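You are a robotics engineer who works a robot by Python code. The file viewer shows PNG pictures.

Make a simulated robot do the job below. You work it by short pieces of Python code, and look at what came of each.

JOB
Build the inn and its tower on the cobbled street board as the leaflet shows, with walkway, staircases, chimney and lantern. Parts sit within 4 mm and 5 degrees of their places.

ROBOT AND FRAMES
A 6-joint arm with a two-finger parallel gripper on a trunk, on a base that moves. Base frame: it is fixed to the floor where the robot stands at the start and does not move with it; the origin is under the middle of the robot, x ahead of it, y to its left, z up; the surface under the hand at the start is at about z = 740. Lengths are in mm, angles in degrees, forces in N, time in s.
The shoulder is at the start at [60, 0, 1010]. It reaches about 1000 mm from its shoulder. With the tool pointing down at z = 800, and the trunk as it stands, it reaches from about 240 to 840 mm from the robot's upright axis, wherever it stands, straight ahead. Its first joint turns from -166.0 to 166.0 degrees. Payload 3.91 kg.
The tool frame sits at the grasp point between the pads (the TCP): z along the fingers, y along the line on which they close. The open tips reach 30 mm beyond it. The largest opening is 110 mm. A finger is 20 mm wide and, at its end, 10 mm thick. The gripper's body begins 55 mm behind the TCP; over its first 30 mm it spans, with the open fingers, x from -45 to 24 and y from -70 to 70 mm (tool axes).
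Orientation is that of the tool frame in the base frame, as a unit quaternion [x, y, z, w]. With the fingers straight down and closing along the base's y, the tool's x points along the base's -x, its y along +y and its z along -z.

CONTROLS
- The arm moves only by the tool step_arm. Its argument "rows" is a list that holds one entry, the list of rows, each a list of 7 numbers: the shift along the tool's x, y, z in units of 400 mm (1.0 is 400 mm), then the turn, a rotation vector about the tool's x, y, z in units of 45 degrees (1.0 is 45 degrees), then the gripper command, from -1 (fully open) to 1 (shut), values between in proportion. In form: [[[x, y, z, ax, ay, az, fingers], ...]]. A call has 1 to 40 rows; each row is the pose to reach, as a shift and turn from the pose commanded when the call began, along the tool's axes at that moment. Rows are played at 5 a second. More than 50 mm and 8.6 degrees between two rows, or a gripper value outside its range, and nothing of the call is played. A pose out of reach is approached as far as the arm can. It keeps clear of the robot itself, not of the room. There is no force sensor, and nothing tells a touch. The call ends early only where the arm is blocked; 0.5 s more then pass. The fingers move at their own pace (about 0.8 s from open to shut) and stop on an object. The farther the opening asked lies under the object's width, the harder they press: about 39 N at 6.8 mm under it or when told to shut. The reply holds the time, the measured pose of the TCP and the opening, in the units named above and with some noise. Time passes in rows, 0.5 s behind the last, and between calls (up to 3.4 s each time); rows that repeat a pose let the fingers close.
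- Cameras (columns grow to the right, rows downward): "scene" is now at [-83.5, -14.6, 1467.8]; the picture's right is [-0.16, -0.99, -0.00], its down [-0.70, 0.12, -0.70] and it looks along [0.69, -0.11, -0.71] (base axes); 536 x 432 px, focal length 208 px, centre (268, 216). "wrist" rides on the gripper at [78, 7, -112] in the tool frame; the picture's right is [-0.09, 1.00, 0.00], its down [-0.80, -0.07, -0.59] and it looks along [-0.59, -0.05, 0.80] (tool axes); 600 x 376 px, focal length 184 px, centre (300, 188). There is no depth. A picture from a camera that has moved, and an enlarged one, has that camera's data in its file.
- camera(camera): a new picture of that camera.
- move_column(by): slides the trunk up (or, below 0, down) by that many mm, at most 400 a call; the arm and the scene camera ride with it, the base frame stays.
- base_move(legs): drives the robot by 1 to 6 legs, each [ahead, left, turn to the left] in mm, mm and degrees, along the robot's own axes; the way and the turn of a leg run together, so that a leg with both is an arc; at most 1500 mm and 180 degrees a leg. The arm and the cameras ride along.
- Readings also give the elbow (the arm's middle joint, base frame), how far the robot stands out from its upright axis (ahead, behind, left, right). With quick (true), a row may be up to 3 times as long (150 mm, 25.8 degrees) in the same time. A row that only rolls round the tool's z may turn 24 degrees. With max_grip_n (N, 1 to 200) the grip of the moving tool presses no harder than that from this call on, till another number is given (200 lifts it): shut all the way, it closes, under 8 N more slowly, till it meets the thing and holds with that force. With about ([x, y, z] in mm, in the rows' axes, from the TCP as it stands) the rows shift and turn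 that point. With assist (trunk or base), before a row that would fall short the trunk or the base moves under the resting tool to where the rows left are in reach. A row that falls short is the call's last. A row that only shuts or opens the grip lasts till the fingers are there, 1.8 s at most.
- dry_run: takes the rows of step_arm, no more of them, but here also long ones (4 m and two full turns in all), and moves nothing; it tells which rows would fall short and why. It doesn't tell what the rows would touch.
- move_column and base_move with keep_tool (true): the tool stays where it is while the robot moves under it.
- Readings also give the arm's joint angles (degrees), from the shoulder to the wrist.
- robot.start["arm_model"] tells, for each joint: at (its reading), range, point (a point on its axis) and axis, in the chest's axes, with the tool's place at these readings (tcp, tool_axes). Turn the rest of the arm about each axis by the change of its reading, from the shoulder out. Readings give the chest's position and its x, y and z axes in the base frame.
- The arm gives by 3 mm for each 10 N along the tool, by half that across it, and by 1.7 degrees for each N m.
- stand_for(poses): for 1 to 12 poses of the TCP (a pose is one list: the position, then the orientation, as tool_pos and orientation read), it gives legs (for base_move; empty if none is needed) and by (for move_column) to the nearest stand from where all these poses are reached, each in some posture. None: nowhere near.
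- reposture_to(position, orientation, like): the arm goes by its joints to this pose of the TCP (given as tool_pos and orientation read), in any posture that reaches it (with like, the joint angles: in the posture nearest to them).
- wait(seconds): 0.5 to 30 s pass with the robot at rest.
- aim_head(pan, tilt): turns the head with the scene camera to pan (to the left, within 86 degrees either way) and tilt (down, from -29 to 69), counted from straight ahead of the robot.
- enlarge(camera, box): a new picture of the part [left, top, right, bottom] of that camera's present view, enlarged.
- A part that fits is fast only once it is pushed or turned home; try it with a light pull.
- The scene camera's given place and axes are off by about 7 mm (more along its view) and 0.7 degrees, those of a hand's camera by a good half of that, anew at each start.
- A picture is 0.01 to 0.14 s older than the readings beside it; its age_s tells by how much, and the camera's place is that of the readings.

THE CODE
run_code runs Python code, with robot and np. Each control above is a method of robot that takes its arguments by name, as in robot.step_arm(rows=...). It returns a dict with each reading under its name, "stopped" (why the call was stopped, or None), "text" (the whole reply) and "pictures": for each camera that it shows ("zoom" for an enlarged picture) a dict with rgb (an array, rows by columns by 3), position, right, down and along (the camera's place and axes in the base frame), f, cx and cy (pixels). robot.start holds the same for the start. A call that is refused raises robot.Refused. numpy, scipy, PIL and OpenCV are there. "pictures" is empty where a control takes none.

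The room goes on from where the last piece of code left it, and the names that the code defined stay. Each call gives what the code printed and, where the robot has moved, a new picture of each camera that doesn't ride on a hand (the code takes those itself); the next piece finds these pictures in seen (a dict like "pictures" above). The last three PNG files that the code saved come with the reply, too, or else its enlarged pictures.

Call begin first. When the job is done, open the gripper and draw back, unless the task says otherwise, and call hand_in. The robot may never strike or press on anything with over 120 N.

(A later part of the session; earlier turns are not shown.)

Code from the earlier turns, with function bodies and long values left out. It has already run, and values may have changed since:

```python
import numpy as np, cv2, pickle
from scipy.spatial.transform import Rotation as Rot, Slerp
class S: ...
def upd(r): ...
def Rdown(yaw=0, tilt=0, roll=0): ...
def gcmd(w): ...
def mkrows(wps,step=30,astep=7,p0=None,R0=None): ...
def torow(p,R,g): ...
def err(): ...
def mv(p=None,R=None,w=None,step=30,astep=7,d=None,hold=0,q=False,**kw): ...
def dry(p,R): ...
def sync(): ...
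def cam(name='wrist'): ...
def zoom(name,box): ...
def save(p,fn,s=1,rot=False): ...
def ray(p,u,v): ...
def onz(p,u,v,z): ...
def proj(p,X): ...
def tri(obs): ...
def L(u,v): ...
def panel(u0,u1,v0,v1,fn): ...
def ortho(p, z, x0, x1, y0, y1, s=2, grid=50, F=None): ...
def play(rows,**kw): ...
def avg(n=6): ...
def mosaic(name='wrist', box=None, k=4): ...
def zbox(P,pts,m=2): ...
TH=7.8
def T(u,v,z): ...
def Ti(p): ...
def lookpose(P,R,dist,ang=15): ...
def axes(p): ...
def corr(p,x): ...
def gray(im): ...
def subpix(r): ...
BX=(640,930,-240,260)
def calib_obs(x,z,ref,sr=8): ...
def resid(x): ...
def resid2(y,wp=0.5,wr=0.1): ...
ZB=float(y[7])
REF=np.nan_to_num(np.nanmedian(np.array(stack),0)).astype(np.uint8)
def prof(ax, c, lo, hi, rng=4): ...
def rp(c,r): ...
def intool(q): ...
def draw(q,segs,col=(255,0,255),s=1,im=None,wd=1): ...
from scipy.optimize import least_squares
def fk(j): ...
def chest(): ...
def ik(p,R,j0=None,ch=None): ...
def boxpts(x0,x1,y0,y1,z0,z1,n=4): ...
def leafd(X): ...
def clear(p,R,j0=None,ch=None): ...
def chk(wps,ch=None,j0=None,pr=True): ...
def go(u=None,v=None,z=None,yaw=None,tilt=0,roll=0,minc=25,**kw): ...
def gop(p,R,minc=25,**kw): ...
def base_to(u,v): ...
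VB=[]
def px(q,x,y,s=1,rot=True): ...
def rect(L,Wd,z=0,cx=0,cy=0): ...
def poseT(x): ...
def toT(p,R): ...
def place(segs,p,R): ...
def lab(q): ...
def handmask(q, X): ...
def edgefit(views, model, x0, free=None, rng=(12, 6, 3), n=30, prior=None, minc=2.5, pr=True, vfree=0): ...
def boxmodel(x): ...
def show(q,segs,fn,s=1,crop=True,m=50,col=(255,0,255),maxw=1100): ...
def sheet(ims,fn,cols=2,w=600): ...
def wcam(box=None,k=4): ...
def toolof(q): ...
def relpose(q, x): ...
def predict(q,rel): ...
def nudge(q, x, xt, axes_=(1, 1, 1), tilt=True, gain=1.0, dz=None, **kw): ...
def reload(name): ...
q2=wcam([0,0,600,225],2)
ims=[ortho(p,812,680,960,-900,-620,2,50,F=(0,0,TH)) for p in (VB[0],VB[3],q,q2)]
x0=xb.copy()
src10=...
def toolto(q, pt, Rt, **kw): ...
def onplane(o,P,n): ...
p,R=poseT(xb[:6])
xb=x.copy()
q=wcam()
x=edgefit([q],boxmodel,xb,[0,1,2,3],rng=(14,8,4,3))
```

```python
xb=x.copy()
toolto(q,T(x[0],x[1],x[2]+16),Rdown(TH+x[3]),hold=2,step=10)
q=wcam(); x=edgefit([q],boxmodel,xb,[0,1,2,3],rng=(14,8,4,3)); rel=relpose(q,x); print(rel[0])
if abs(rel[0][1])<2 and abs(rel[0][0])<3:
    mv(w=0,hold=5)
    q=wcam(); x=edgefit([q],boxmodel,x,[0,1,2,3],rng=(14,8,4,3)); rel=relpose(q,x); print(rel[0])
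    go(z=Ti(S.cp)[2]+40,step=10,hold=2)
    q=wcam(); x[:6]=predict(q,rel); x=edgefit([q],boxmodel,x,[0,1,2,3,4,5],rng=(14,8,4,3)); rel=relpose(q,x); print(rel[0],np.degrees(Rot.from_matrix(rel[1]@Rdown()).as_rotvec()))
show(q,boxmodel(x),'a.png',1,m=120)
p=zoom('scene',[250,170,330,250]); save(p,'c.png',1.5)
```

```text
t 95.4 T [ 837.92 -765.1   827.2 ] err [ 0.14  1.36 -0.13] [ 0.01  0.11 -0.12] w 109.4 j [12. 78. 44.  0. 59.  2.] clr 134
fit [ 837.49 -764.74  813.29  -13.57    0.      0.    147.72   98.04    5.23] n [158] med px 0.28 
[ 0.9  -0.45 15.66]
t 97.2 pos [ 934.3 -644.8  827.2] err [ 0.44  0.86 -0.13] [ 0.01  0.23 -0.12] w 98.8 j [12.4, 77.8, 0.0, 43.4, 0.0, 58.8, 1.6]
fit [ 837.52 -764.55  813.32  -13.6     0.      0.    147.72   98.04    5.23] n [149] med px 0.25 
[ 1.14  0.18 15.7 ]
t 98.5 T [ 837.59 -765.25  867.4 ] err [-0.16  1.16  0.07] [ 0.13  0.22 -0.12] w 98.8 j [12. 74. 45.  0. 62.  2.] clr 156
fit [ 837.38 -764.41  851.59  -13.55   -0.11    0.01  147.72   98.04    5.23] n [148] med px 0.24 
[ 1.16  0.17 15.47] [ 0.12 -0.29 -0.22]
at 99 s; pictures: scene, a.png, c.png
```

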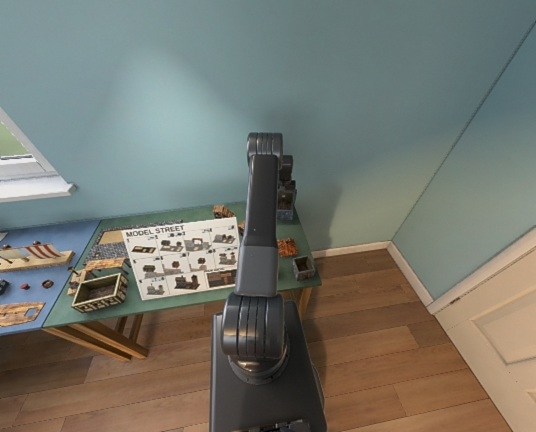

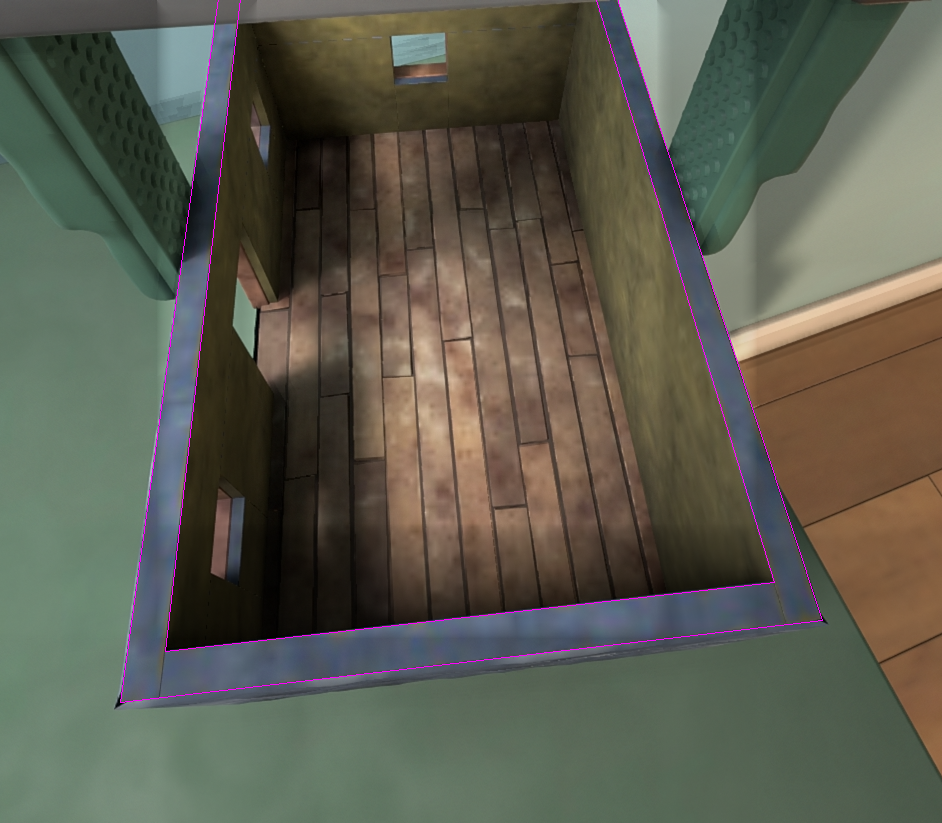

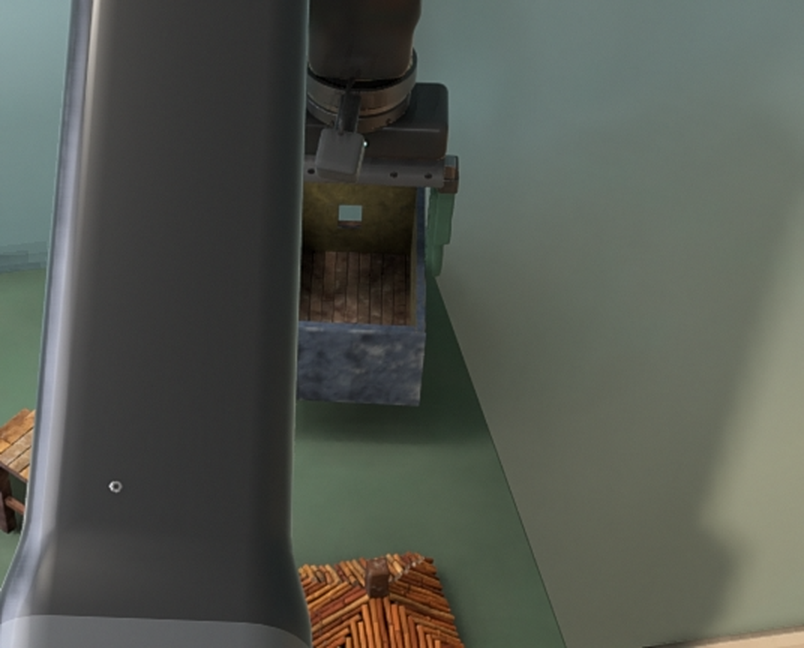

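```python
src11=r'''
GREF=gray(cv2.resize(REF,None,fx=.75,fy=.75,interpolation=cv2.INTER_AREA))
REC=dict(inn=(780.3,867.8,51.5,188.9),st1=(693.7,800.1,-44.2,6.6),st2=(677.5,783.7,-173.5,-122.6),tow=(792,854.8,-179.7,-116.9),lan=(707.45,722.3,157.85,172.6),h1=(837.1,846.5,28.2,37.7),h2=(801.3,810.9,28.2,37.7),h3=(836.8,846.2,-102.8,-93.5),h4=(800.9,810.2,-102.8,-93.5))
LP=[(u,v) for u in range(679,881,6) for v in range(-198,202,7) if not any(a-7<u<b+7 and c-7<v<d+7 for a,b,c,d in REC.values())]
def locate(q,pr=True,srs=(5,2),thr=.9):
    q0=q; e=np.zeros(6); sc=3; h=8*sc
    for sr in srs:
        q=corr(q0,e); g=gray(ortho(q,ZB,*BX,sc,0,F=(0,0,TH))); s=sr*sc; O=[]
        for (u,v) in LP:
            r0=int((BX[1]-u)*sc); c0=int((BX[3]-v)*sc)
            win=g[r0-h-s:r0+h+s,c0-h-s:c0+h+s]
            if win.std()<5: continue
            o=subpix(cv2.matchTemplate(win,GREF[r0-h:r0+h,c0-h:c0+h],cv2.TM_CCOEFF_NORMED))
            if o and o[2]>thr: O.append(np.r_[T(u,v,ZB),proj(q,T(u-(o[1]-s)/sc,v-(o[0]-s)/sc,ZB))])
        if len(O)<6:
            print('locate: too few',len(O)); return q0
        O=np.array(O)
        for c in (6,1.5,.5):
            def res(z):
                r=(proj(corr(q0,e+z),O[:,:3])-O[:,3:]).ravel()*(737/q0['f'])
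                return np.r_[np.sign(r)*c*np.sqrt(np.log1p((r/c)**2))/.5,(e+z)[:3]/1.,(e+z)[3:]/.12]
            sol=least_squares(res,np.zeros(6)); e=e+sol.x
    q=corr(q0,e); M=axes(q0); q['n']=len(O)
    if pr: print('loc n',len(O),'d',Ti(M@e[:3]),Ti(M@e[3:]),'med px %.2f'%(np.median(np.abs(sol.fun[:-6]))*.5))
    return q
BY=-0.15
'''
open('h.py','a').write(src11); exec(src11)
go(780,-750,960); go(620,-700,1140,0); go(580,-560,1140,0)
base_to(115,40)
go(700,100,1050,45); go(824,120,900,90,hold=2)
q=locate(wcam([40,0,560,225])); x[:6]=predict(q,rel); x=edgefit([q],boxmodel,x,[0,1,2,3,4,5],rng=(14,8,4,3)); rel=relpose(q,x); print(rel[0])
show(q,boxmodel(x),'a.png',1,crop=False)
```

```text
t 99.8 T [ 779.82 -747.15  960.5 ] err [-0.57  2.8   0.5 ] [ 0.01  0.23 -0.12] w 98.8 j [12. 59. 61.  0. 60.  2.] clr 147
t 102.1 T [ 621.28 -698.28 1142.1 ] err [1.04 1.88 2.1 ] [ 0.11  0.01 -0.12] w 98.8 j [ 10.  27.  86.   0.  68. -10.] clr 109
t 104.1 T [ 581.68 -557.8  1142.6 ] err [1.37 2.4  2.6 ] [ 0.11  0.01 -0.12] w 98.8 j [-9. 20. 96.  0. 65.  9.] clr 105
base [ 115.24   40.33 1123.6 ] 7.960758908831375 None tool [ 582.17   37.44 1139.9 ]
t 109.2 T [ 701.56   97.79 1050.8 ] err [ 1.85 -1.98  0.8 ] [-0.26  0.    0.18] w 98.8 j [-13.  40.  80.  -0.  59. -32.] clr 124
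t 111.7 T [823.48 118.34 901.8 ] err [-0.29 -1.72  1.8 ] [-0.33  0.14 -0.26] w 98.8 j [-13.  66.  57.  -0.  58. -77.] clr 169
loc n 256 d [-1.89  0.14 -0.18] [-0.05  0.15  0.11] med px 0.07
fit [824.68 117.5  886.26  90.13  -0.27   0.08 147.72  98.04   5.23] n [148] med px 0.33 
[ 1.12  0.21 15.61]
at 112 s; pictures: scene, a.png
```

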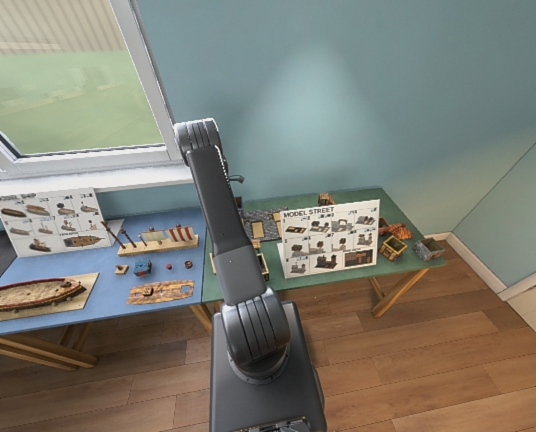

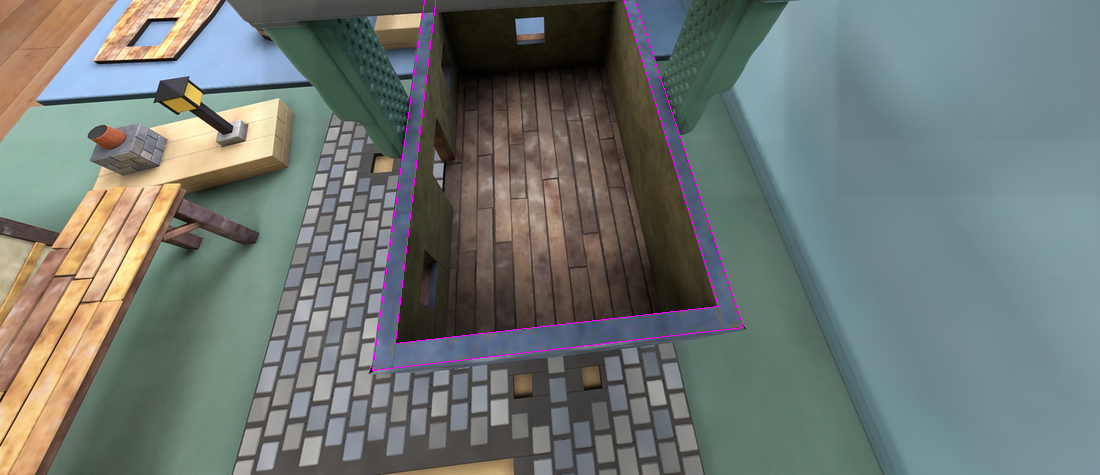

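```python
src12=r'''
def meas(model=None,free=(0,1,2,3,4,5),rng=(10,5,3),box=(40,0,560,225),loc=True):
    global q,x,rel
    q=wcam(list(box))
    if loc: q=locate(q)
    x=x.copy(); x[:6]=predict(q,rel); x=edgefit([q],model or boxmodel,x,list(free),rng=rng); rel=relpose(q,x)
    print('  rel',rel[0],'w',S.w); return x
def servo(xt,n=3,tol=.25,**kw):
    for i in range(n):
        nudge(q,x,xt,hold=3,step=12); meas(**kw)
        d=x[:6]-np.array(xt[:6]); d[3]=(d[3]+180)%360-180
        if np.abs(d[:2]).max()<tol and abs(d[3])<.12 and abs(d[2])<.6: break
    print('  off',d)
'''
open('h.py','a').write(src12); exec(src12)
xt=np.array([824.05,120.2,836,90+BY,0,0])
servo(xt,1); xt[2]=829; servo(xt,4)
show(q,boxmodel(x),'a.png',1,m=200)
```

```text
nudge [ -0.64   2.63 -50.25] [ 0.28 -0.04 -0.28]
loc n 254 d [-0.83 -0.05  0.13] [-0.03  0.17  0.02] med px 0.09
fit [823.51 120.22 835.68  90.19   0.11   0.14 147.72  98.04   5.23] n [148] med px 0.35 
  rel [ 1.13  0.1  15.51] w 98.8
  off [-0.54  0.02 -0.32  0.34  0.11  0.14]
  nudge [ 0.51  0.   -6.68] [-0.09 -0.15 -0.34]
loc n 250 d [-0.21  0.14  0.47] [-0.02  0.14  0.02] med px 0.09
fit [824.31 120.47 828.68  89.64   0.13  -1.64 147.72  98.04   5.23] n [149] med px 0.31 
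  rel [ 1.11  0.56 15.69] w 98.8
  nudge [ 0.19 -0.23  0.29] [-0.35  1.6   0.21]
loc n 247 d [ 0.23  0.29 -1.  ] [-0.04  0.22  0.07] med px 0.09
fit [823.84 119.74 829.62  90.19  -0.23   1.72 147.72  98.04   5.23] n [148] med px 0.33 
  rel [ 1.13  0.12 15.55] w 98.8
  nudge [-0.25  0.4  -0.61] [ 0.45 -1.67 -0.34]
loc n 251 d [ 0.16 -0.13  0.52] [-0.09  0.19  0.09] med px 0.09
fit [824.29 120.12 828.65  89.68   0.08  -0.34 147.72  98.04   5.23] n [149] med px 0.34 
  rel [ 1.12  0.26 15.58] w 98.8
  nudge [-0.15  0.1   0.34] [-0.12  0.32  0.17]
loc n 251 d [ 0.13 -0.17  0.52] [-0.09  0.19  0.09] med px 0.10
fit [824.2  120.1  828.55  89.66   0.1   -0.52 147.72  98.04   5.23] n [149] med px 0.35 
  rel [ 1.11  0.31 15.59] w 98.8
  off [ 0.15 -0.1  -0.45 -0.19  0.1  -0.52]
at 117 s; pictures: scene, a.png
```

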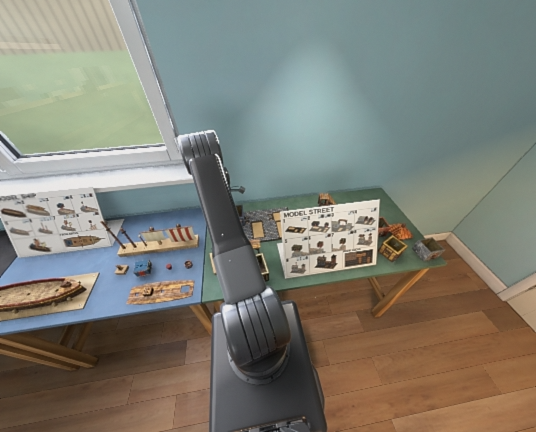

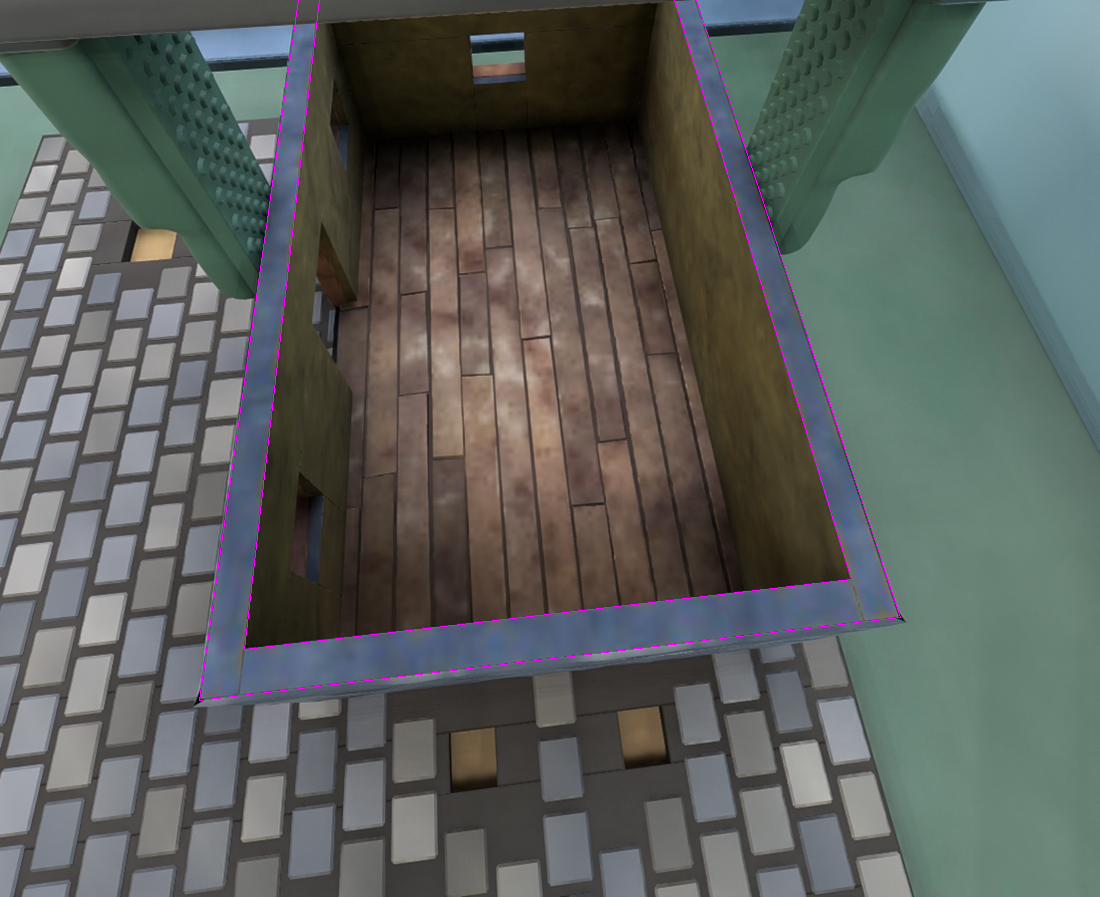

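```python
src13=r'''
S.roll=0.
def meas(model=None,free=(0,1,2,3,4,5),rng=(10,5,3),box=(40,0,560,225),loc=True,wr=60,wp=0):
    global q,x,rel
    q=wcam(list(box))
    if loc: q=locate(q)
    tp,tR=toolof(q); r0=rel[1].copy()
    def prior(xx):
        Rr=tR.T@poseT(xx[:6])[1]; return [wr*(np.degrees(Rr[1,2])-S.roll), wp*np.degrees(Rr[0,2]-r0[0,2])]
    x=x.copy(); x[:6]=predict(q,rel); x=edgefit([q],model or boxmodel,x,list(free),rng=rng,prior=prior,pr=False); rel=relpose(q,x)
    print('  x',x[:6],'n',int(S.O[0][0].sum()),'rel',rel[0],'pitch %.2f'%np.degrees(rel[1][0,2]),'w',S.w,'cmd-act',Ti(S.cp-tp)); return x
'''
open('h.py','a').write(src13); exec(src13)
meas(); print(toT(*toolof(q)))
xt[2]=828; servo(xt,3)
```

```text
loc n 251 d [ 0.13 -0.17  0.52] [-0.09  0.19  0.09] med px 0.10
  x [824.37 120.08 828.59  89.69   0.06   0.11] n 148 rel [ 1.13  0.14 15.54] pitch 0.15 w 98.8 cmd-act [-0.91  1.67 -1.04]
[824.56 121.23 844.13 -90.58   0.09  -0.11]
  nudge [-0.36  0.14 -0.6 ] [-0.05 -0.12  0.16]
loc n 249 d [-0.6  -0.15  0.2 ] [-0.14  0.22  0.04] med px 0.10
  x [824.24 120.65 828.6   89.69   0.08   0.1 ] n 149 rel [ 1.13  0.14 15.53] pitch 0.16 w 98.8 cmd-act [-1.13  1.24 -1.63]
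  nudge [-0.22 -0.43 -0.6 ] [-0.07 -0.11  0.16]
loc n 248 d [-0.01  0.88 -0.3 ] [-0.09  0.19  0.1 ] med px 0.10
  x [824.01 120.23 828.56  90.17   0.05   0.17] n 148 rel [ 1.13  0.15 15.5 ] pitch 0.17 w 98.8 cmd-act [-1.13  1.22 -2.16]
  nudge [ 0.   -0.01 -0.56] [-0.02 -0.18 -0.32]
loc n 249 d [-0.4   0.61 -0.92] [-0.07  0.2   0.08] med px 0.10
  x [823.68 119.9  827.51  89.68  -0.07  -0.28] n 147 rel [ 1.12  0.14 15.56] pitch 0.14 w 98.8 cmd-act [-0.68  1.5  -1.74]
  off [-0.37 -0.3  -0.49 -0.17 -0.07 -0.28]
at 120 s; pictures: scene, 487_zoom.png, 488_zoom.png, 489_zoom.png
```

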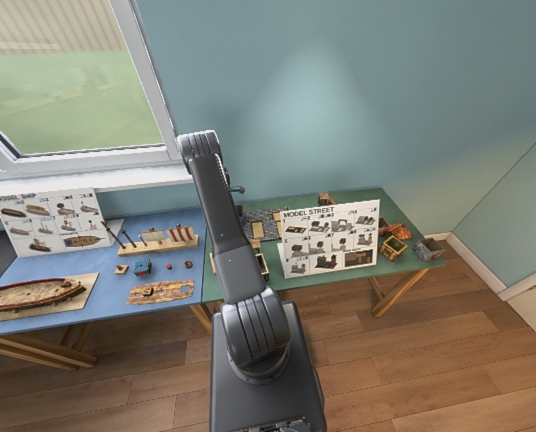

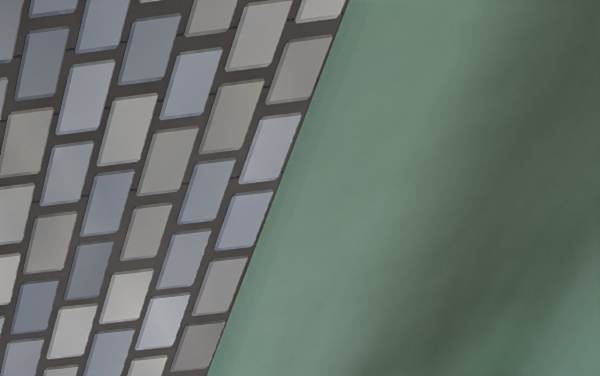

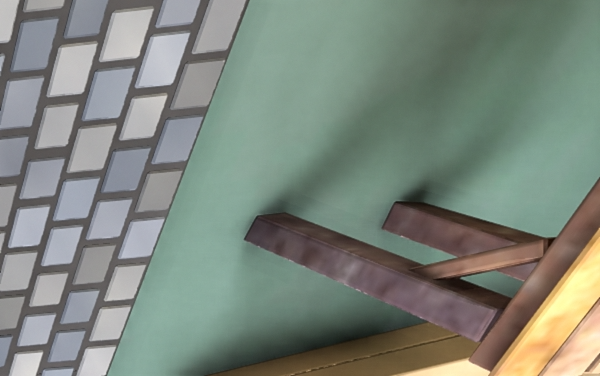

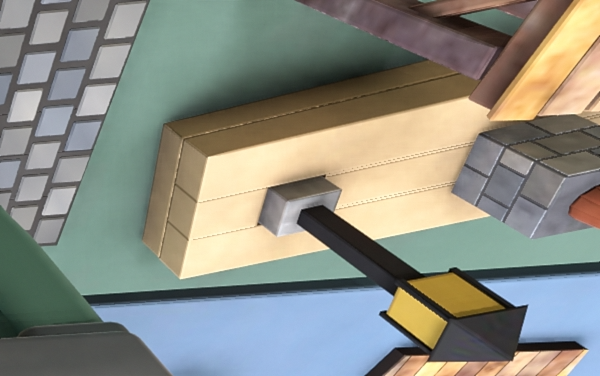

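```python
src14=r'''
def down(dz,xt=None,g=.6,**kw):
    d=np.array([0,0,-dz],float)
    if xt is not None: d[:2]=T(*((np.array(xt[:2])-x[:2])*g),0)[:2]
    z0=x[2]; mv(d=d,q=True,hold=2,step=5); meas(**kw); print('  down %.1f -> %.2f'%(dz,z0-x[2])); return z0-x[2]
_locate=locate
def locate(q,pr=False,**k): return _locate(q,pr,**k)
'''
open('h.py','a').write(src14); exec(src14)
for i in range(4):
    a=down(2.5,xt if i==0 else None)
    if a<1.2: break
show(q,boxmodel(x),'a.png',.7,m=150)
```

```text
x [824.19 120.09 824.6   89.74   0.02  -0.28] n 149 rel [ 1.12  0.14 15.53] pitch 0.19 w 98.8 cmd-act [-0.96  1.52 -1.3 ]
  down 2.5 -> 2.91
  x [823.93 119.98 822.59  89.77   0.02  -0.23] n 148 rel [ 1.12  0.14 15.51] pitch 0.15 w 98.8 cmd-act [-0.72  1.64 -1.77]
  down 2.5 -> 2.01
  x [823.9  120.13 822.33  89.75  -0.08  -0.1 ] n 148 rel [ 1.13  0.14 15.52] pitch 0.15 w 98.8 cmd-act [-0.73  1.45 -4.01]
  down 2.5 -> 0.27
at 122 s; pictures: scene, a.png
```

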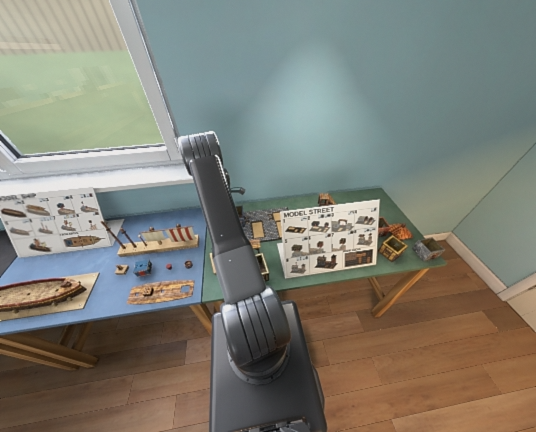

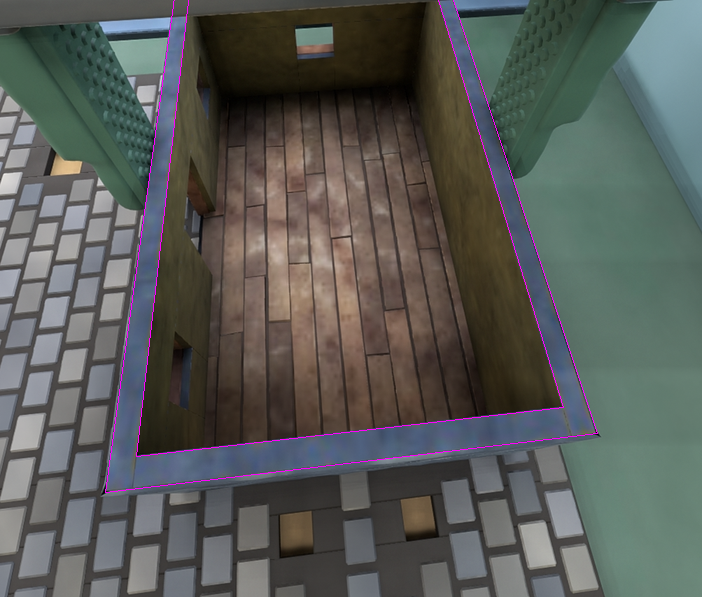

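```python
down(3)
mv(d=[0,0,4],q=True); mv(w=110,hold=4,q=True); go(z=900,step=15)
go(760,120,860,0,20,hold=2)
q=locate(wcam([100,0,500,225]),True); x=edgefit([q],boxmodel,x,[0,1,2,3,4,5],rng=(8,4,3)); XI=x.copy()
sg=list(boxmodel(x))+list(place(rect(x[6],x[7],ZB-x[2]),*poseT(x[:4])))
show(q,sg,'a.png',2,m=40)
```

```text
x [824.24 120.12 822.07  89.75  -0.08   0.19] n 148 rel [ 1.13  0.14 15.51] pitch 0.15 w 98.8 cmd-act [-1.14  1.46 -6.74]
  down 3.0 -> 0.26
t 126.2 T [824.24 119.44 902.2 ] err [ 1.38 -3.17  2.2 ] [-0.28  0.24 -0.01] w 109.8 j [-13.  66.  57.  -0.  57. -76.] clr 196
t 129.5 T [761.04 118.61 861.1 ] err [ 1.22 -1.23  1.1 ] [-0.23  0.13  0.08] w 109.8 j [-15.  61.  88. -25.  13.  39.] clr 150
loc n 595 d [ 0.08 -0.    0.19] [0.06 0.03 0.01] med px 0.10
fit [823.77 120.11 822.23  89.72   0.01   0.02 147.72  98.04   5.23] n [181] med px 0.19
at 130 s; pictures: scene, a.png
```

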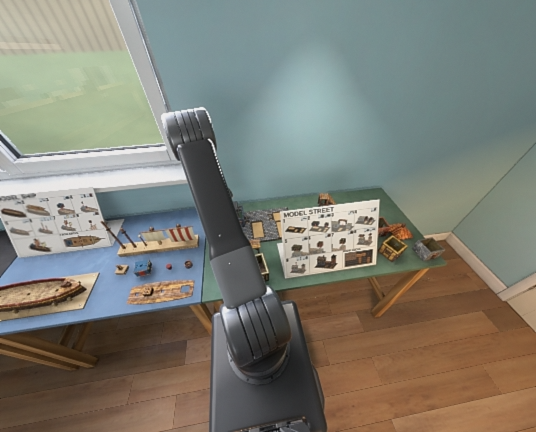

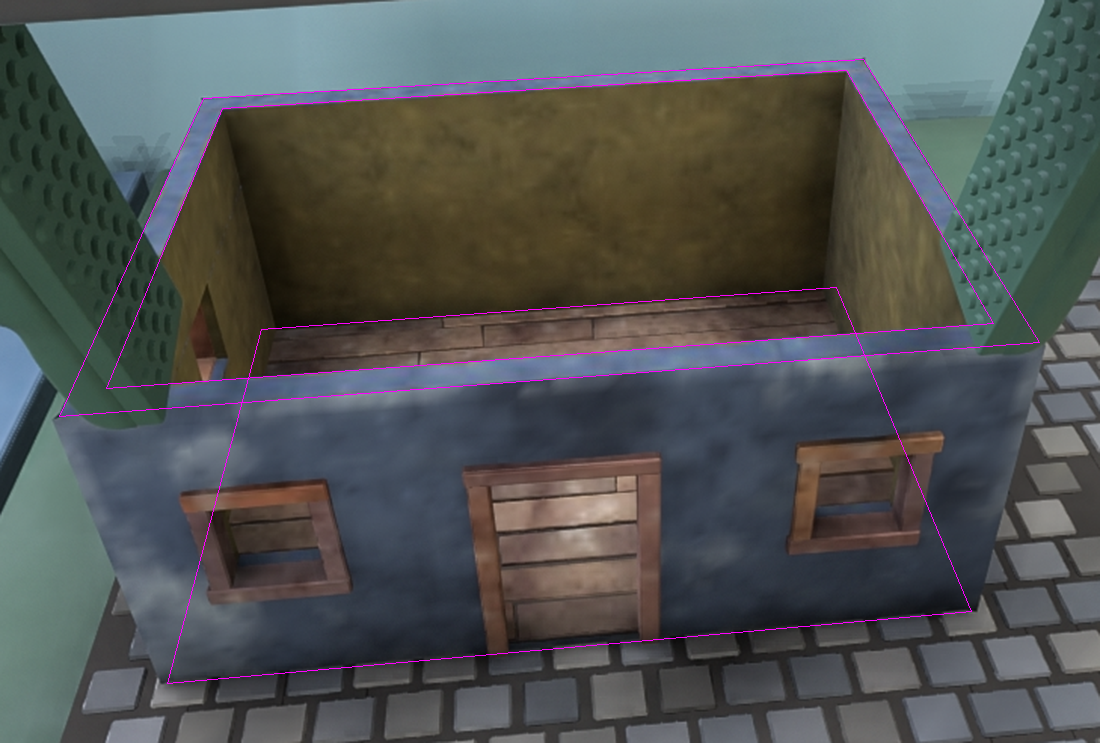

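```python
go(740,120,950,0); go(600,60,1140,0)
base_to(110,-600)
go(500,-770,1080,0)
VG=[]
go(480,-780,910,0,hold=1); VG.append(wcam())
go(480,-780,910,80,hold=1); VG.append(wcam())
go(480,-780,910,150,hold=1); VG.append(wcam())
for i in range(3): save(VG[i],'abc'[i]+'.png',0.6,True)
```

```text
t 130.9 T [740.49 118.9  951.8 ] err [ 0.63 -1.02  1.8 ] [-0.22 -0.13 -0.12] w 109.8 j [-15.  53.  75.  -0.  51.  15.] clr 163
t 133.3 T [ 599.03   58.14 1142.3 ] err [-0.71 -1.97  2.3 ] [-0.22 -0.13 -0.12] w 109.8 j [-12.  22.  93.  -0.  65.  12.] clr 128
base [ 111.17 -602.46 1124.6 ] 7.967227099080219 None tool [ 593.5  -581.33 1141.3 ]
t 139.6 T [ 499.4  -772.32 1080.4 ] err [-0.27 -2.38  0.4 ] [-0.1  -0.24 -0.12] w 109.8 j [ 17.  21. 106.  -0.  53. -17.] clr 96
t 141.3 T [ 480.   -782.08  909.3 ] err [ 0.28 -2.06 -0.7 ] [ 0.11  0.12 -0.12] w 109.8 j [ 20.  44. 114.   0.  22. -19.] clr 155
t 144.2 T [ 480.1  -781.39  910.  ] err [ 0.28 -1.36  0.  ] [0.17 0.32 0.42] w 109.8 j [  19.   44.  114.    0.   22. -100.] clr 159
t 146.8 T [ 480.15 -781.7   910.1 ] err [ 0.38 -1.66  0.1 ] [-0.02  0.47  0.19] w 109.8 j [  19.   44.  114.   -0.   22. -169.] clr 157
at 147 s; pictures: scene, a.png, b.png, c.png
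```

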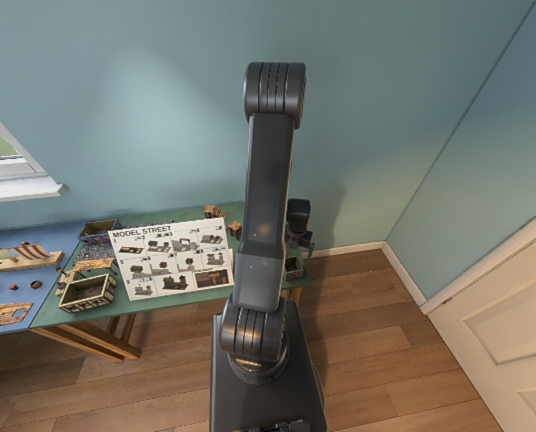

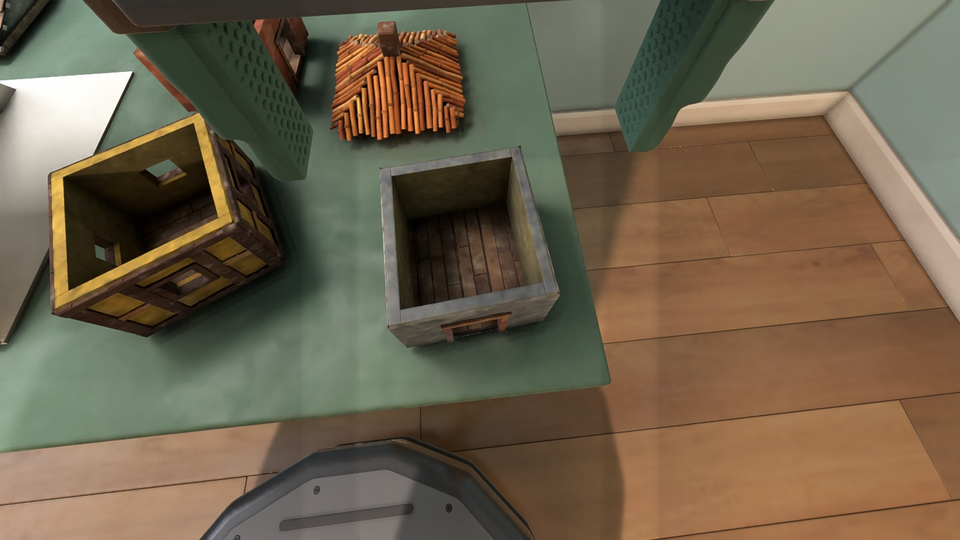

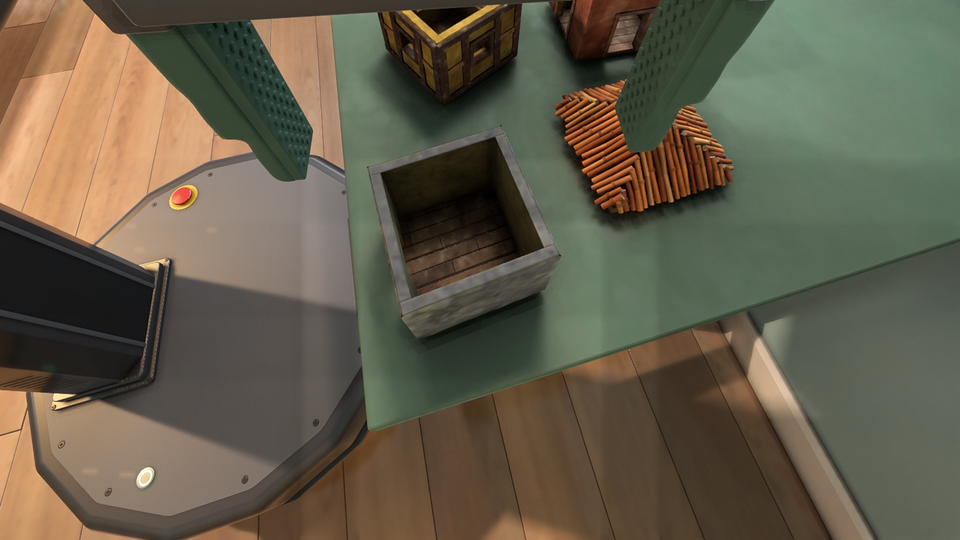

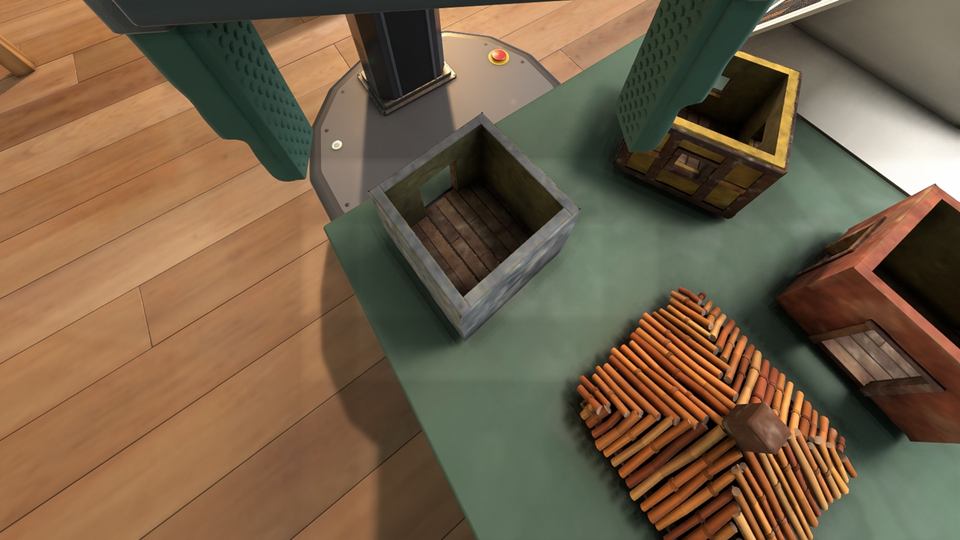

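```python
a,b,c=VG
C=[tri([px(a,387,326,.6),px(b,368,167,.6),px(c,482,113,.6)]),tri([px(a,380,168,.6),px(b,501,126,.6),px(c,580,209,.6)]),tri([px(a,520,146,.6),px(b,561,254,.6),px(c,462,315,.6)]),tri([px(a,559,292,.6),px(b,402,316,.6),px(c,369,191,.6)])]
for X,e in C: print(Ti(X),e)
C=np.array([Ti(X) for X,e in C]); d=C[1]-C[0]+C[2]-C[3]
x0=np.r_[C.mean(0),np.degrees(np.arctan2(d[1],d[0])),0,0,np.linalg.norm(d)/2,np.linalg.norm(C[1]-C[2]),5]
xg=edgefit(VG,boxmodel,x0,[0,1,2,3,6,7,8],rng=(8,5,3,3),vfree=.5)
go(xg[0],xg[1],900,xg[3]); go(z=xg[2]+42,hold=2)
q=wcam(); x=edgefit([q],boxmodel,xg,[0,1,2,3],rng=(14,8,4,3)); print(relpose(q,x)[0])
show(q,boxmodel(x),'a.png',1,m=120)
```

```text
[ 436.1  -741.71  810.76] [0.9, 0.7, 0.4]
[ 509.54 -735.9   811.55] [0.9, 0.8, 0.1]
[ 515.46 -809.1   812.8 ] [0.2, 0.6, 0.6]
[ 442.3  -815.56  812.05] [0.5, 0.8, 0.4]
fit [ 475.64 -775.61  811.42    4.75    0.      0.     72.85   72.85    4.95] n [233, 240, 240] med px 0.22 dv [0.76 0.41 0.49]
t 151.4 T [ 475.68 -776.04  900.2 ] err [ 0.1  -0.41  0.2 ] [-0.04  0.34 -0.03] w 109.8 j [ 19.  46. 115.  -0.  20. -24.] clr 151
t 152.2 T [ 476.29 -776.73  853.1 ] err [ 0.8  -1.01 -0.32] [0.19 0.37 0.2 ] w 109.8 j [ 19.  53. 114.   0.  13. -24.] clr 141
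fit [ 474.51 -777.58  812.06    4.82    0.      0.     72.85   72.85    4.95] n [238] med px 0.48 
[ 0.36  0.41 41.02]
at 152 s; pictures: scene, a.png
```

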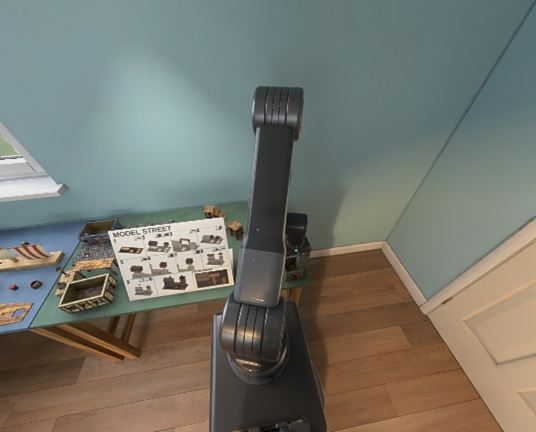

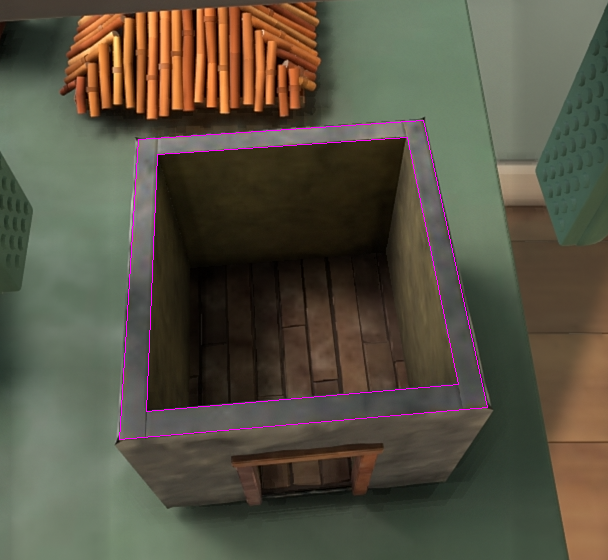

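```python
src15=r'''
def pick(model,dzt,yawoff=0,w0=None,off=(0,0),lift=40,free=(0,1,2,3),rng=(10,6,4,3),tol=2.,gn=None):
    # q,x: present picture and fit. TCP goes dzt above the model origin
    global q,x,rel
    p,R=poseT(x[:6]); pt=p+R@np.array([off[0],off[1],0.])+np.array([0,0,dzt])
    toolto(q,pt,Rdown(TH+x[3]+yawoff),hold=2,step=10,minc=10)
    q=wcam(); x=edgefit([q],model,x,list(free),rng=rng); p,R=poseT(x[:6]); pt=p+R@np.array([off[0],off[1],0.])+np.array([0,0,dzt])
    tp,tR=toolof(q); e=tR.T@(pt-tp); print('before closing',e)
    if abs(e[1])>tol or abs(e[0])>tol*1.5: raise RuntimeError('off')
    mv(w=0,hold=6,q=True,**({} if gn is None else dict(max_grip_n=gn)))
    q=wcam(); x=edgefit([q],model,x,list(free),rng=rng); rel=relpose(q,x); print('closed',rel[0],S.w,'roll %.2f pitch %.2f'%(np.degrees(rel[1][1,2]),np.degrees(rel[1][0,2])))
    if lift:
        go(z=Ti(S.cp)[2]+lift,step=8,hold=2,minc=10); meas(model,loc=False,box=(100,0,500,225))
'''
open('h.py','a').write(src15); exec(src15)
pick(boxmodel,8)
show(q,boxmodel(x),'a.png',1,m=120)
```

```text
t 154.2 T [ 475.08 -775.25  821.6 ] err [ 0.14 -0.04  1.19] [0.08 0.35 0.07] w 109.8 j [ 19.  59. 113.   0.   9. -23.] clr 136
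fit [ 475.62 -776.19  812.24    4.68    0.      0.     72.85   72.85    4.95] n [207] med px 0.57 
before closing [ 0.53 -0.1   0.52]
fit [ 475.32 -775.6   811.7     4.64    0.      0.     72.85   72.85    4.95] n [185] med px 0.45 
closed [-0.07  0.15  8.6 ] 73.9 roll 0.16 pitch 0.24
t 157.9 T [ 474.31 -775.75  860.3 ] err [-0.56 -0.64 -0.11] [0.09 0.24 0.07] w 73.9 j [ 19.  52. 114.   0.  14. -24.] clr 143
  x [ 474.8  -776.43  851.69    4.79    0.15    0.48] n 186 rel [0.08 0.1  8.27] pitch -0.21 w 73.9 cmd-act [0.02 1.36 0.45]
at 158 s; pictures: scene, a.png
```

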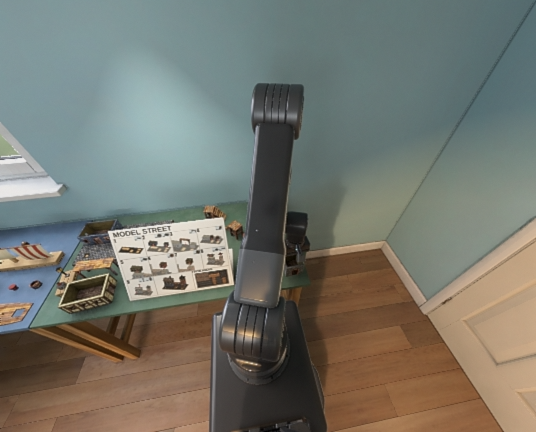

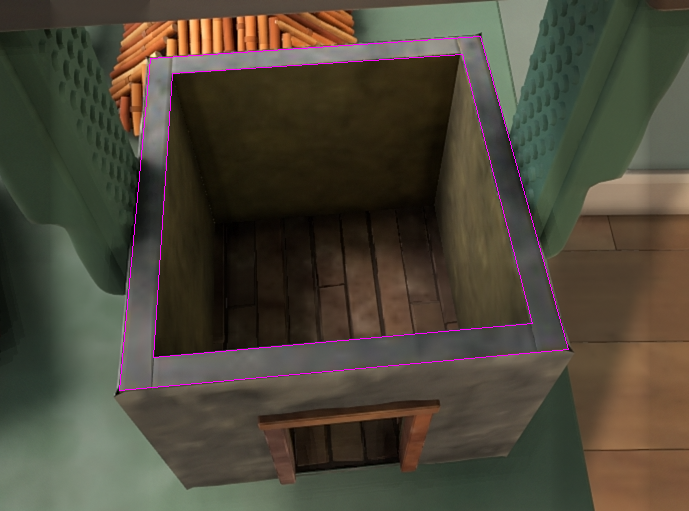

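```python
go(z=1000); go(560,-700,1140,0); go(580,-600,1140,0)
base_to(115,40)
go(780,-40,1080,45); go(823,-148,1000,90); go(z=880,hold=2)
meas()
xt=np.array([823.4,-148.3,838,90+BY,0,0]); servo(xt,1); xt[2]=829; servo(xt,2,tol=.4)
show(q,boxmodel(x),'a.png',1,crop=False)
```

```text
t 159.5 T [ 474.4  -777.28 1000.2 ] err [-0.26 -2.14  0.2 ] [0.09 0.24 0.07] w 73.9 j [ 19.  29. 114.   0.  37. -24.] clr 150
t 161.4 T [ 558.9  -702.75 1139.3 ] err [-0.72 -2.88 -0.7 ] [-0.01  0.11  0.11] w 73.9 j [ 5. 19. 96.  0. 64. -5.] clr 130
t 162.7 T [ 579.81 -600.95 1140.1 ] err [-0.06 -0.97  0.1 ] [-0.01  0.11  0.11] w 73.9 j [-9. 20. 95.  0. 65.  9.] clr 107
base [ 116.15   35.16 1125.2 ] 7.9664329820220985 None tool [ 584.87   39.49 1139.  ]
t 168.1 T [ 781.42  -43.55 1080.  ] err [ 1.89 -3.33  0.  ] [ 0.05  0.15 -0.08] w 73.9 j [  1.  48.  62.   0.  71. -46.] clr 109
t 170.1 T [ 823.55 -150.86 1000.4 ] err [ 0.93 -2.76  0.4 ] [ 0.24  0.1  -0.1 ] w 73.9 j [  11.   60.   50.    0.   70. -100.] clr 118
t 171.3 T [ 821.63 -151.61  881.7 ] err [-0.87 -3.76  1.7 ] [ 0.24  0.1  -0.1 ] w 73.9 j [  11.   70.   51.    0.   59. -100.] clr 108
  x [ 823.53 -150.79  872.     90.19    0.22    0.07] n 186 rel [-0.35  0.15  8.82] pitch 0.19 w 73.9 cmd-act [-0.68  3.14 -0.82]
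  nudge [ -0.14   2.52 -34.  ] [-0.21 -0.1  -0.34]
  x [ 823.66 -147.53  837.55   90.25    0.16    0.18] n 184 rel [-0.36  0.14  8.82] pitch 0.19 w 73.9 cmd-act [-0.97  2.41 -0.37]
  off [ 0.26  0.77 -0.45  0.4   0.16  0.18]
  nudge [-0.29 -0.75 -8.55] [-0.14 -0.2  -0.4 ]
  x [ 823.5  -147.95  829.01   89.75   -0.3    -0.22] n 182 rel [-0.35  0.14  8.81] pitch 0.22 w 73.9 cmd-act [-1.03  2.   -0.38]
  off [ 0.1   0.35  0.01 -0.1  -0.3  -0.22]
at 174 s; pictures: scene, a.png
```

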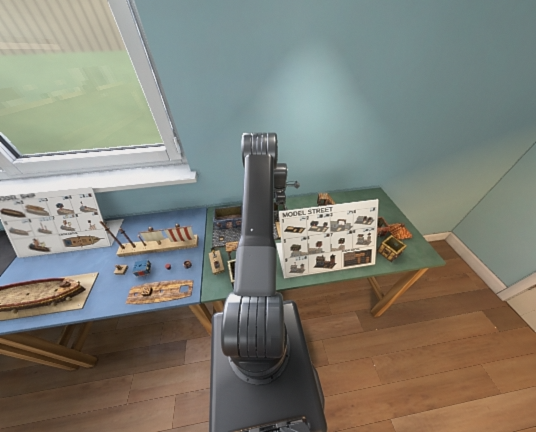

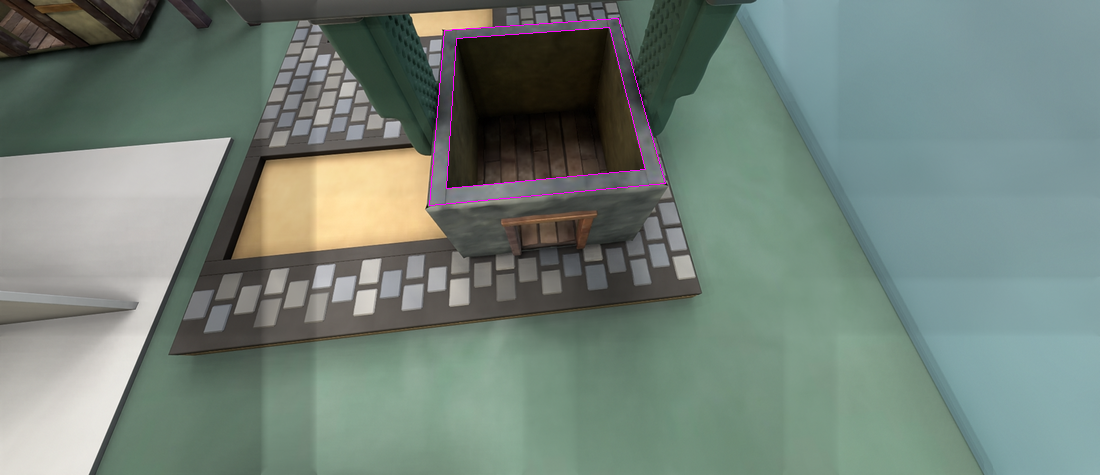

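```python
for i in range(5):
    a=down(2.5,xt if i==0 else None)
    if a<1.2: break
print(x)
show(q,boxmodel(x),'a.png',.7,m=150)
if x[2]<823.2:
    down(2.5)
    mv(d=[0,0,4],q=True); mv(w=100,hold=4,q=True); go(z=890,step=15,hold=2)
    q=locate(wcam([100,0,500,225]),True); x=edgefit([q],boxmodel,x,[0,1,2,3,4,5],rng=(8,4,3)); XT1=x.copy()
    sg=list(boxmodel(x))+list(place(rect(x[6],x[7],ZB-x[2]),*poseT(x[:4])))
    show(q,sg,'a.png',2,m=40)
```

```text
x [ 823.43 -148.31  826.96   89.75   -0.34   -0.19] n 182 rel [-0.34  0.14  8.81] pitch 0.22 w 73.9 cmd-act [-1.02  2.14 -0.81]
  down 2.5 -> 2.06
  x [ 823.2  -148.52  823.96   89.79   -0.25   -0.24] n 183 rel [-0.34  0.14  8.81] pitch 0.22 w 73.9 cmd-act [-0.79  2.36 -0.32]
  down 2.5 -> 2.99
  x [ 823.07 -148.57  822.05   89.8    -0.18   -0.15] n 183 rel [-0.35  0.14  8.82] pitch 0.22 w 73.9 cmd-act [-0.67  2.43 -0.92]
  down 2.5 -> 1.91
  x [ 823.33 -148.55  821.89   89.8    -0.18    0.08] n 183 rel [-0.35  0.14  8.81] pitch 0.22 w 73.9 cmd-act [-0.96  2.4  -3.24]
  down 2.5 -> 0.17
[ 823.33 -148.55  821.89   89.8    -0.18    0.08   72.85   72.85    4.95]
  x [ 823.46 -148.73  821.7    89.8     0.02    0.19] n 183 rel [-0.35  0.14  8.82] pitch 0.23 w 73.9 cmd-act [-1.11  2.62 -5.57]
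  down 2.5 -> 0.18
t 180.5 T [ 823.37 -149.93  889.8 ] err [ 1.32 -3.35 -0.2 ] [-0.1  -0.22  0.16] w 99.7 j [ 10.  69.  52.  -0.  58. -99.] clr 104
loc n 306 d [-1.26 -0.42 -0.95] [-0.03  0.01 -0.  ] med px 0.10
fit [ 823.43 -148.89  821.65   89.78    0.21    0.17   72.85   72.85    4.95] n [236] med px 0.20
at 181 s; pictures: scene, a.png
```

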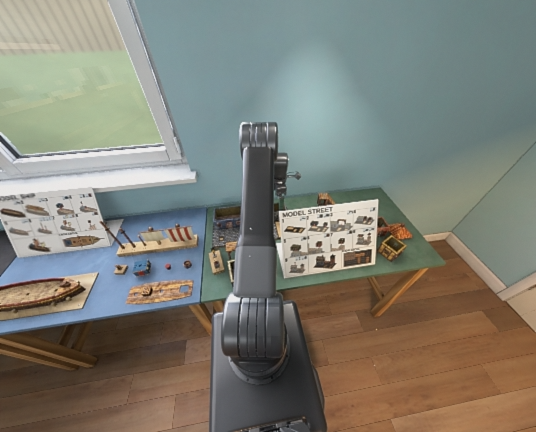

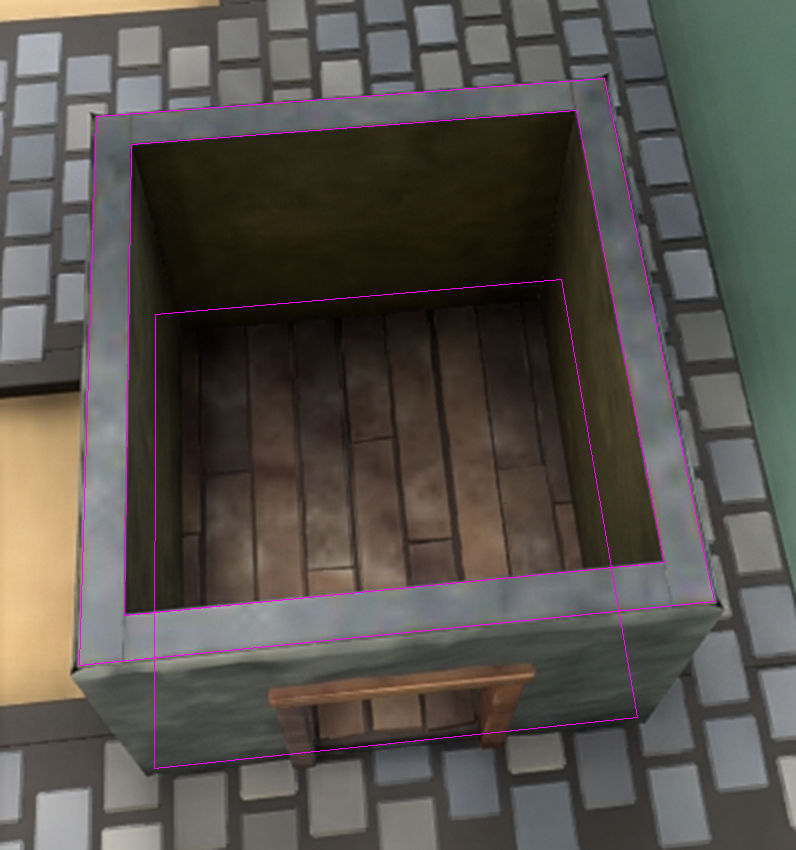

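```python
VW=[]
go(800,-100,950,90); go(640,40,960,90)
go(630,20,900,90,hold=1); VW.append(locate(wcam([40,0,560,225]),True))
go(650,40,900,150,hold=1); VW.append(locate(wcam([40,0,560,225]),True))
go(660,30,920,60); go(640,30,920,0,hold=1); VW.append(locate(wcam([40,0,560,225]),True))
go(640,20,900,-90,hold=1); VW.append(locate(wcam([40,0,560,225]),True))
sheet([np.rot90(v['rgb'],2) for v in VW[:2]],'a.png',1,1150);sheet([np.rot90(v['rgb'],2) for v in VW[2:]],'b.png',1,1150)
```

```text
t 181.6 T [ 799.05 -103.5   951.8 ] err [-0.47 -3.6   1.8 ] [ 0.01 -0.16 -0.1 ] w 99.7 j [  7.  60.  60.   0.  60. -97.] clr 96
t 183.7 T [640.78  36.47 960.7 ] err [ 1.25 -3.39  0.7 ] [ 0.01 -0.16 -0.1 ] w 99.7 j [ -8.  44.  95.   0.  41. -82.] clr 50
t 184.8 T [629.57  18.02 899.9 ] err [-0.16 -2.02 -0.1 ] [ 0.17 -0.15 -0.1 ] w 99.7 j [ -6.  50.  97.   0.  32. -84.] clr 30
loc n 699 d [1.08 0.63 0.48] [ 0.07 -0.04  0.08] med px 0.08
t 187.0 T [648.46  36.53 901.  ] err [-1.06 -3.65  1.  ] [0.27 0.18 0.19] w 99.7 j [  -8.   52.   94.    1.   35. -143.] clr 25
loc n 435 d [-1.76 -0.32  0.17] [-0.06 -0.19 -0.03] med px 0.08
t 190.1 T [660.19  27.86 922.  ] err [ 0.48 -2.09  2.  ] [-0.13 -0.22  0.03] w 99.7 j [ -7.  50.  92.  -0.  38. -53.] clr 37
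t 192.2 T [639.76  28.34 921.8 ] err [-0.01 -1.68  1.8 ] [-0.01  0.11 -0.12] w 99.7 j [-7. 48. 95.  0. 36.  7.] clr 37
loc n 601 d [-0.43 -0.2  -0.09] [ 0.09 -0.    0.13] med px 0.06
t 195.1 T [639.    16.13 901.3 ] err [-0.46 -3.97  1.3 ] [-0.17  0.15 -0.1 ] w 99.7 j [-6. 51. 95. -0. 34. 96.] clr 48
loc n 561 d [-0.96 -1.73 -0.7 ] [0.05 0.08 0.08] med px 0.08
at 195 s; pictures: scene, a.png, b.png
```

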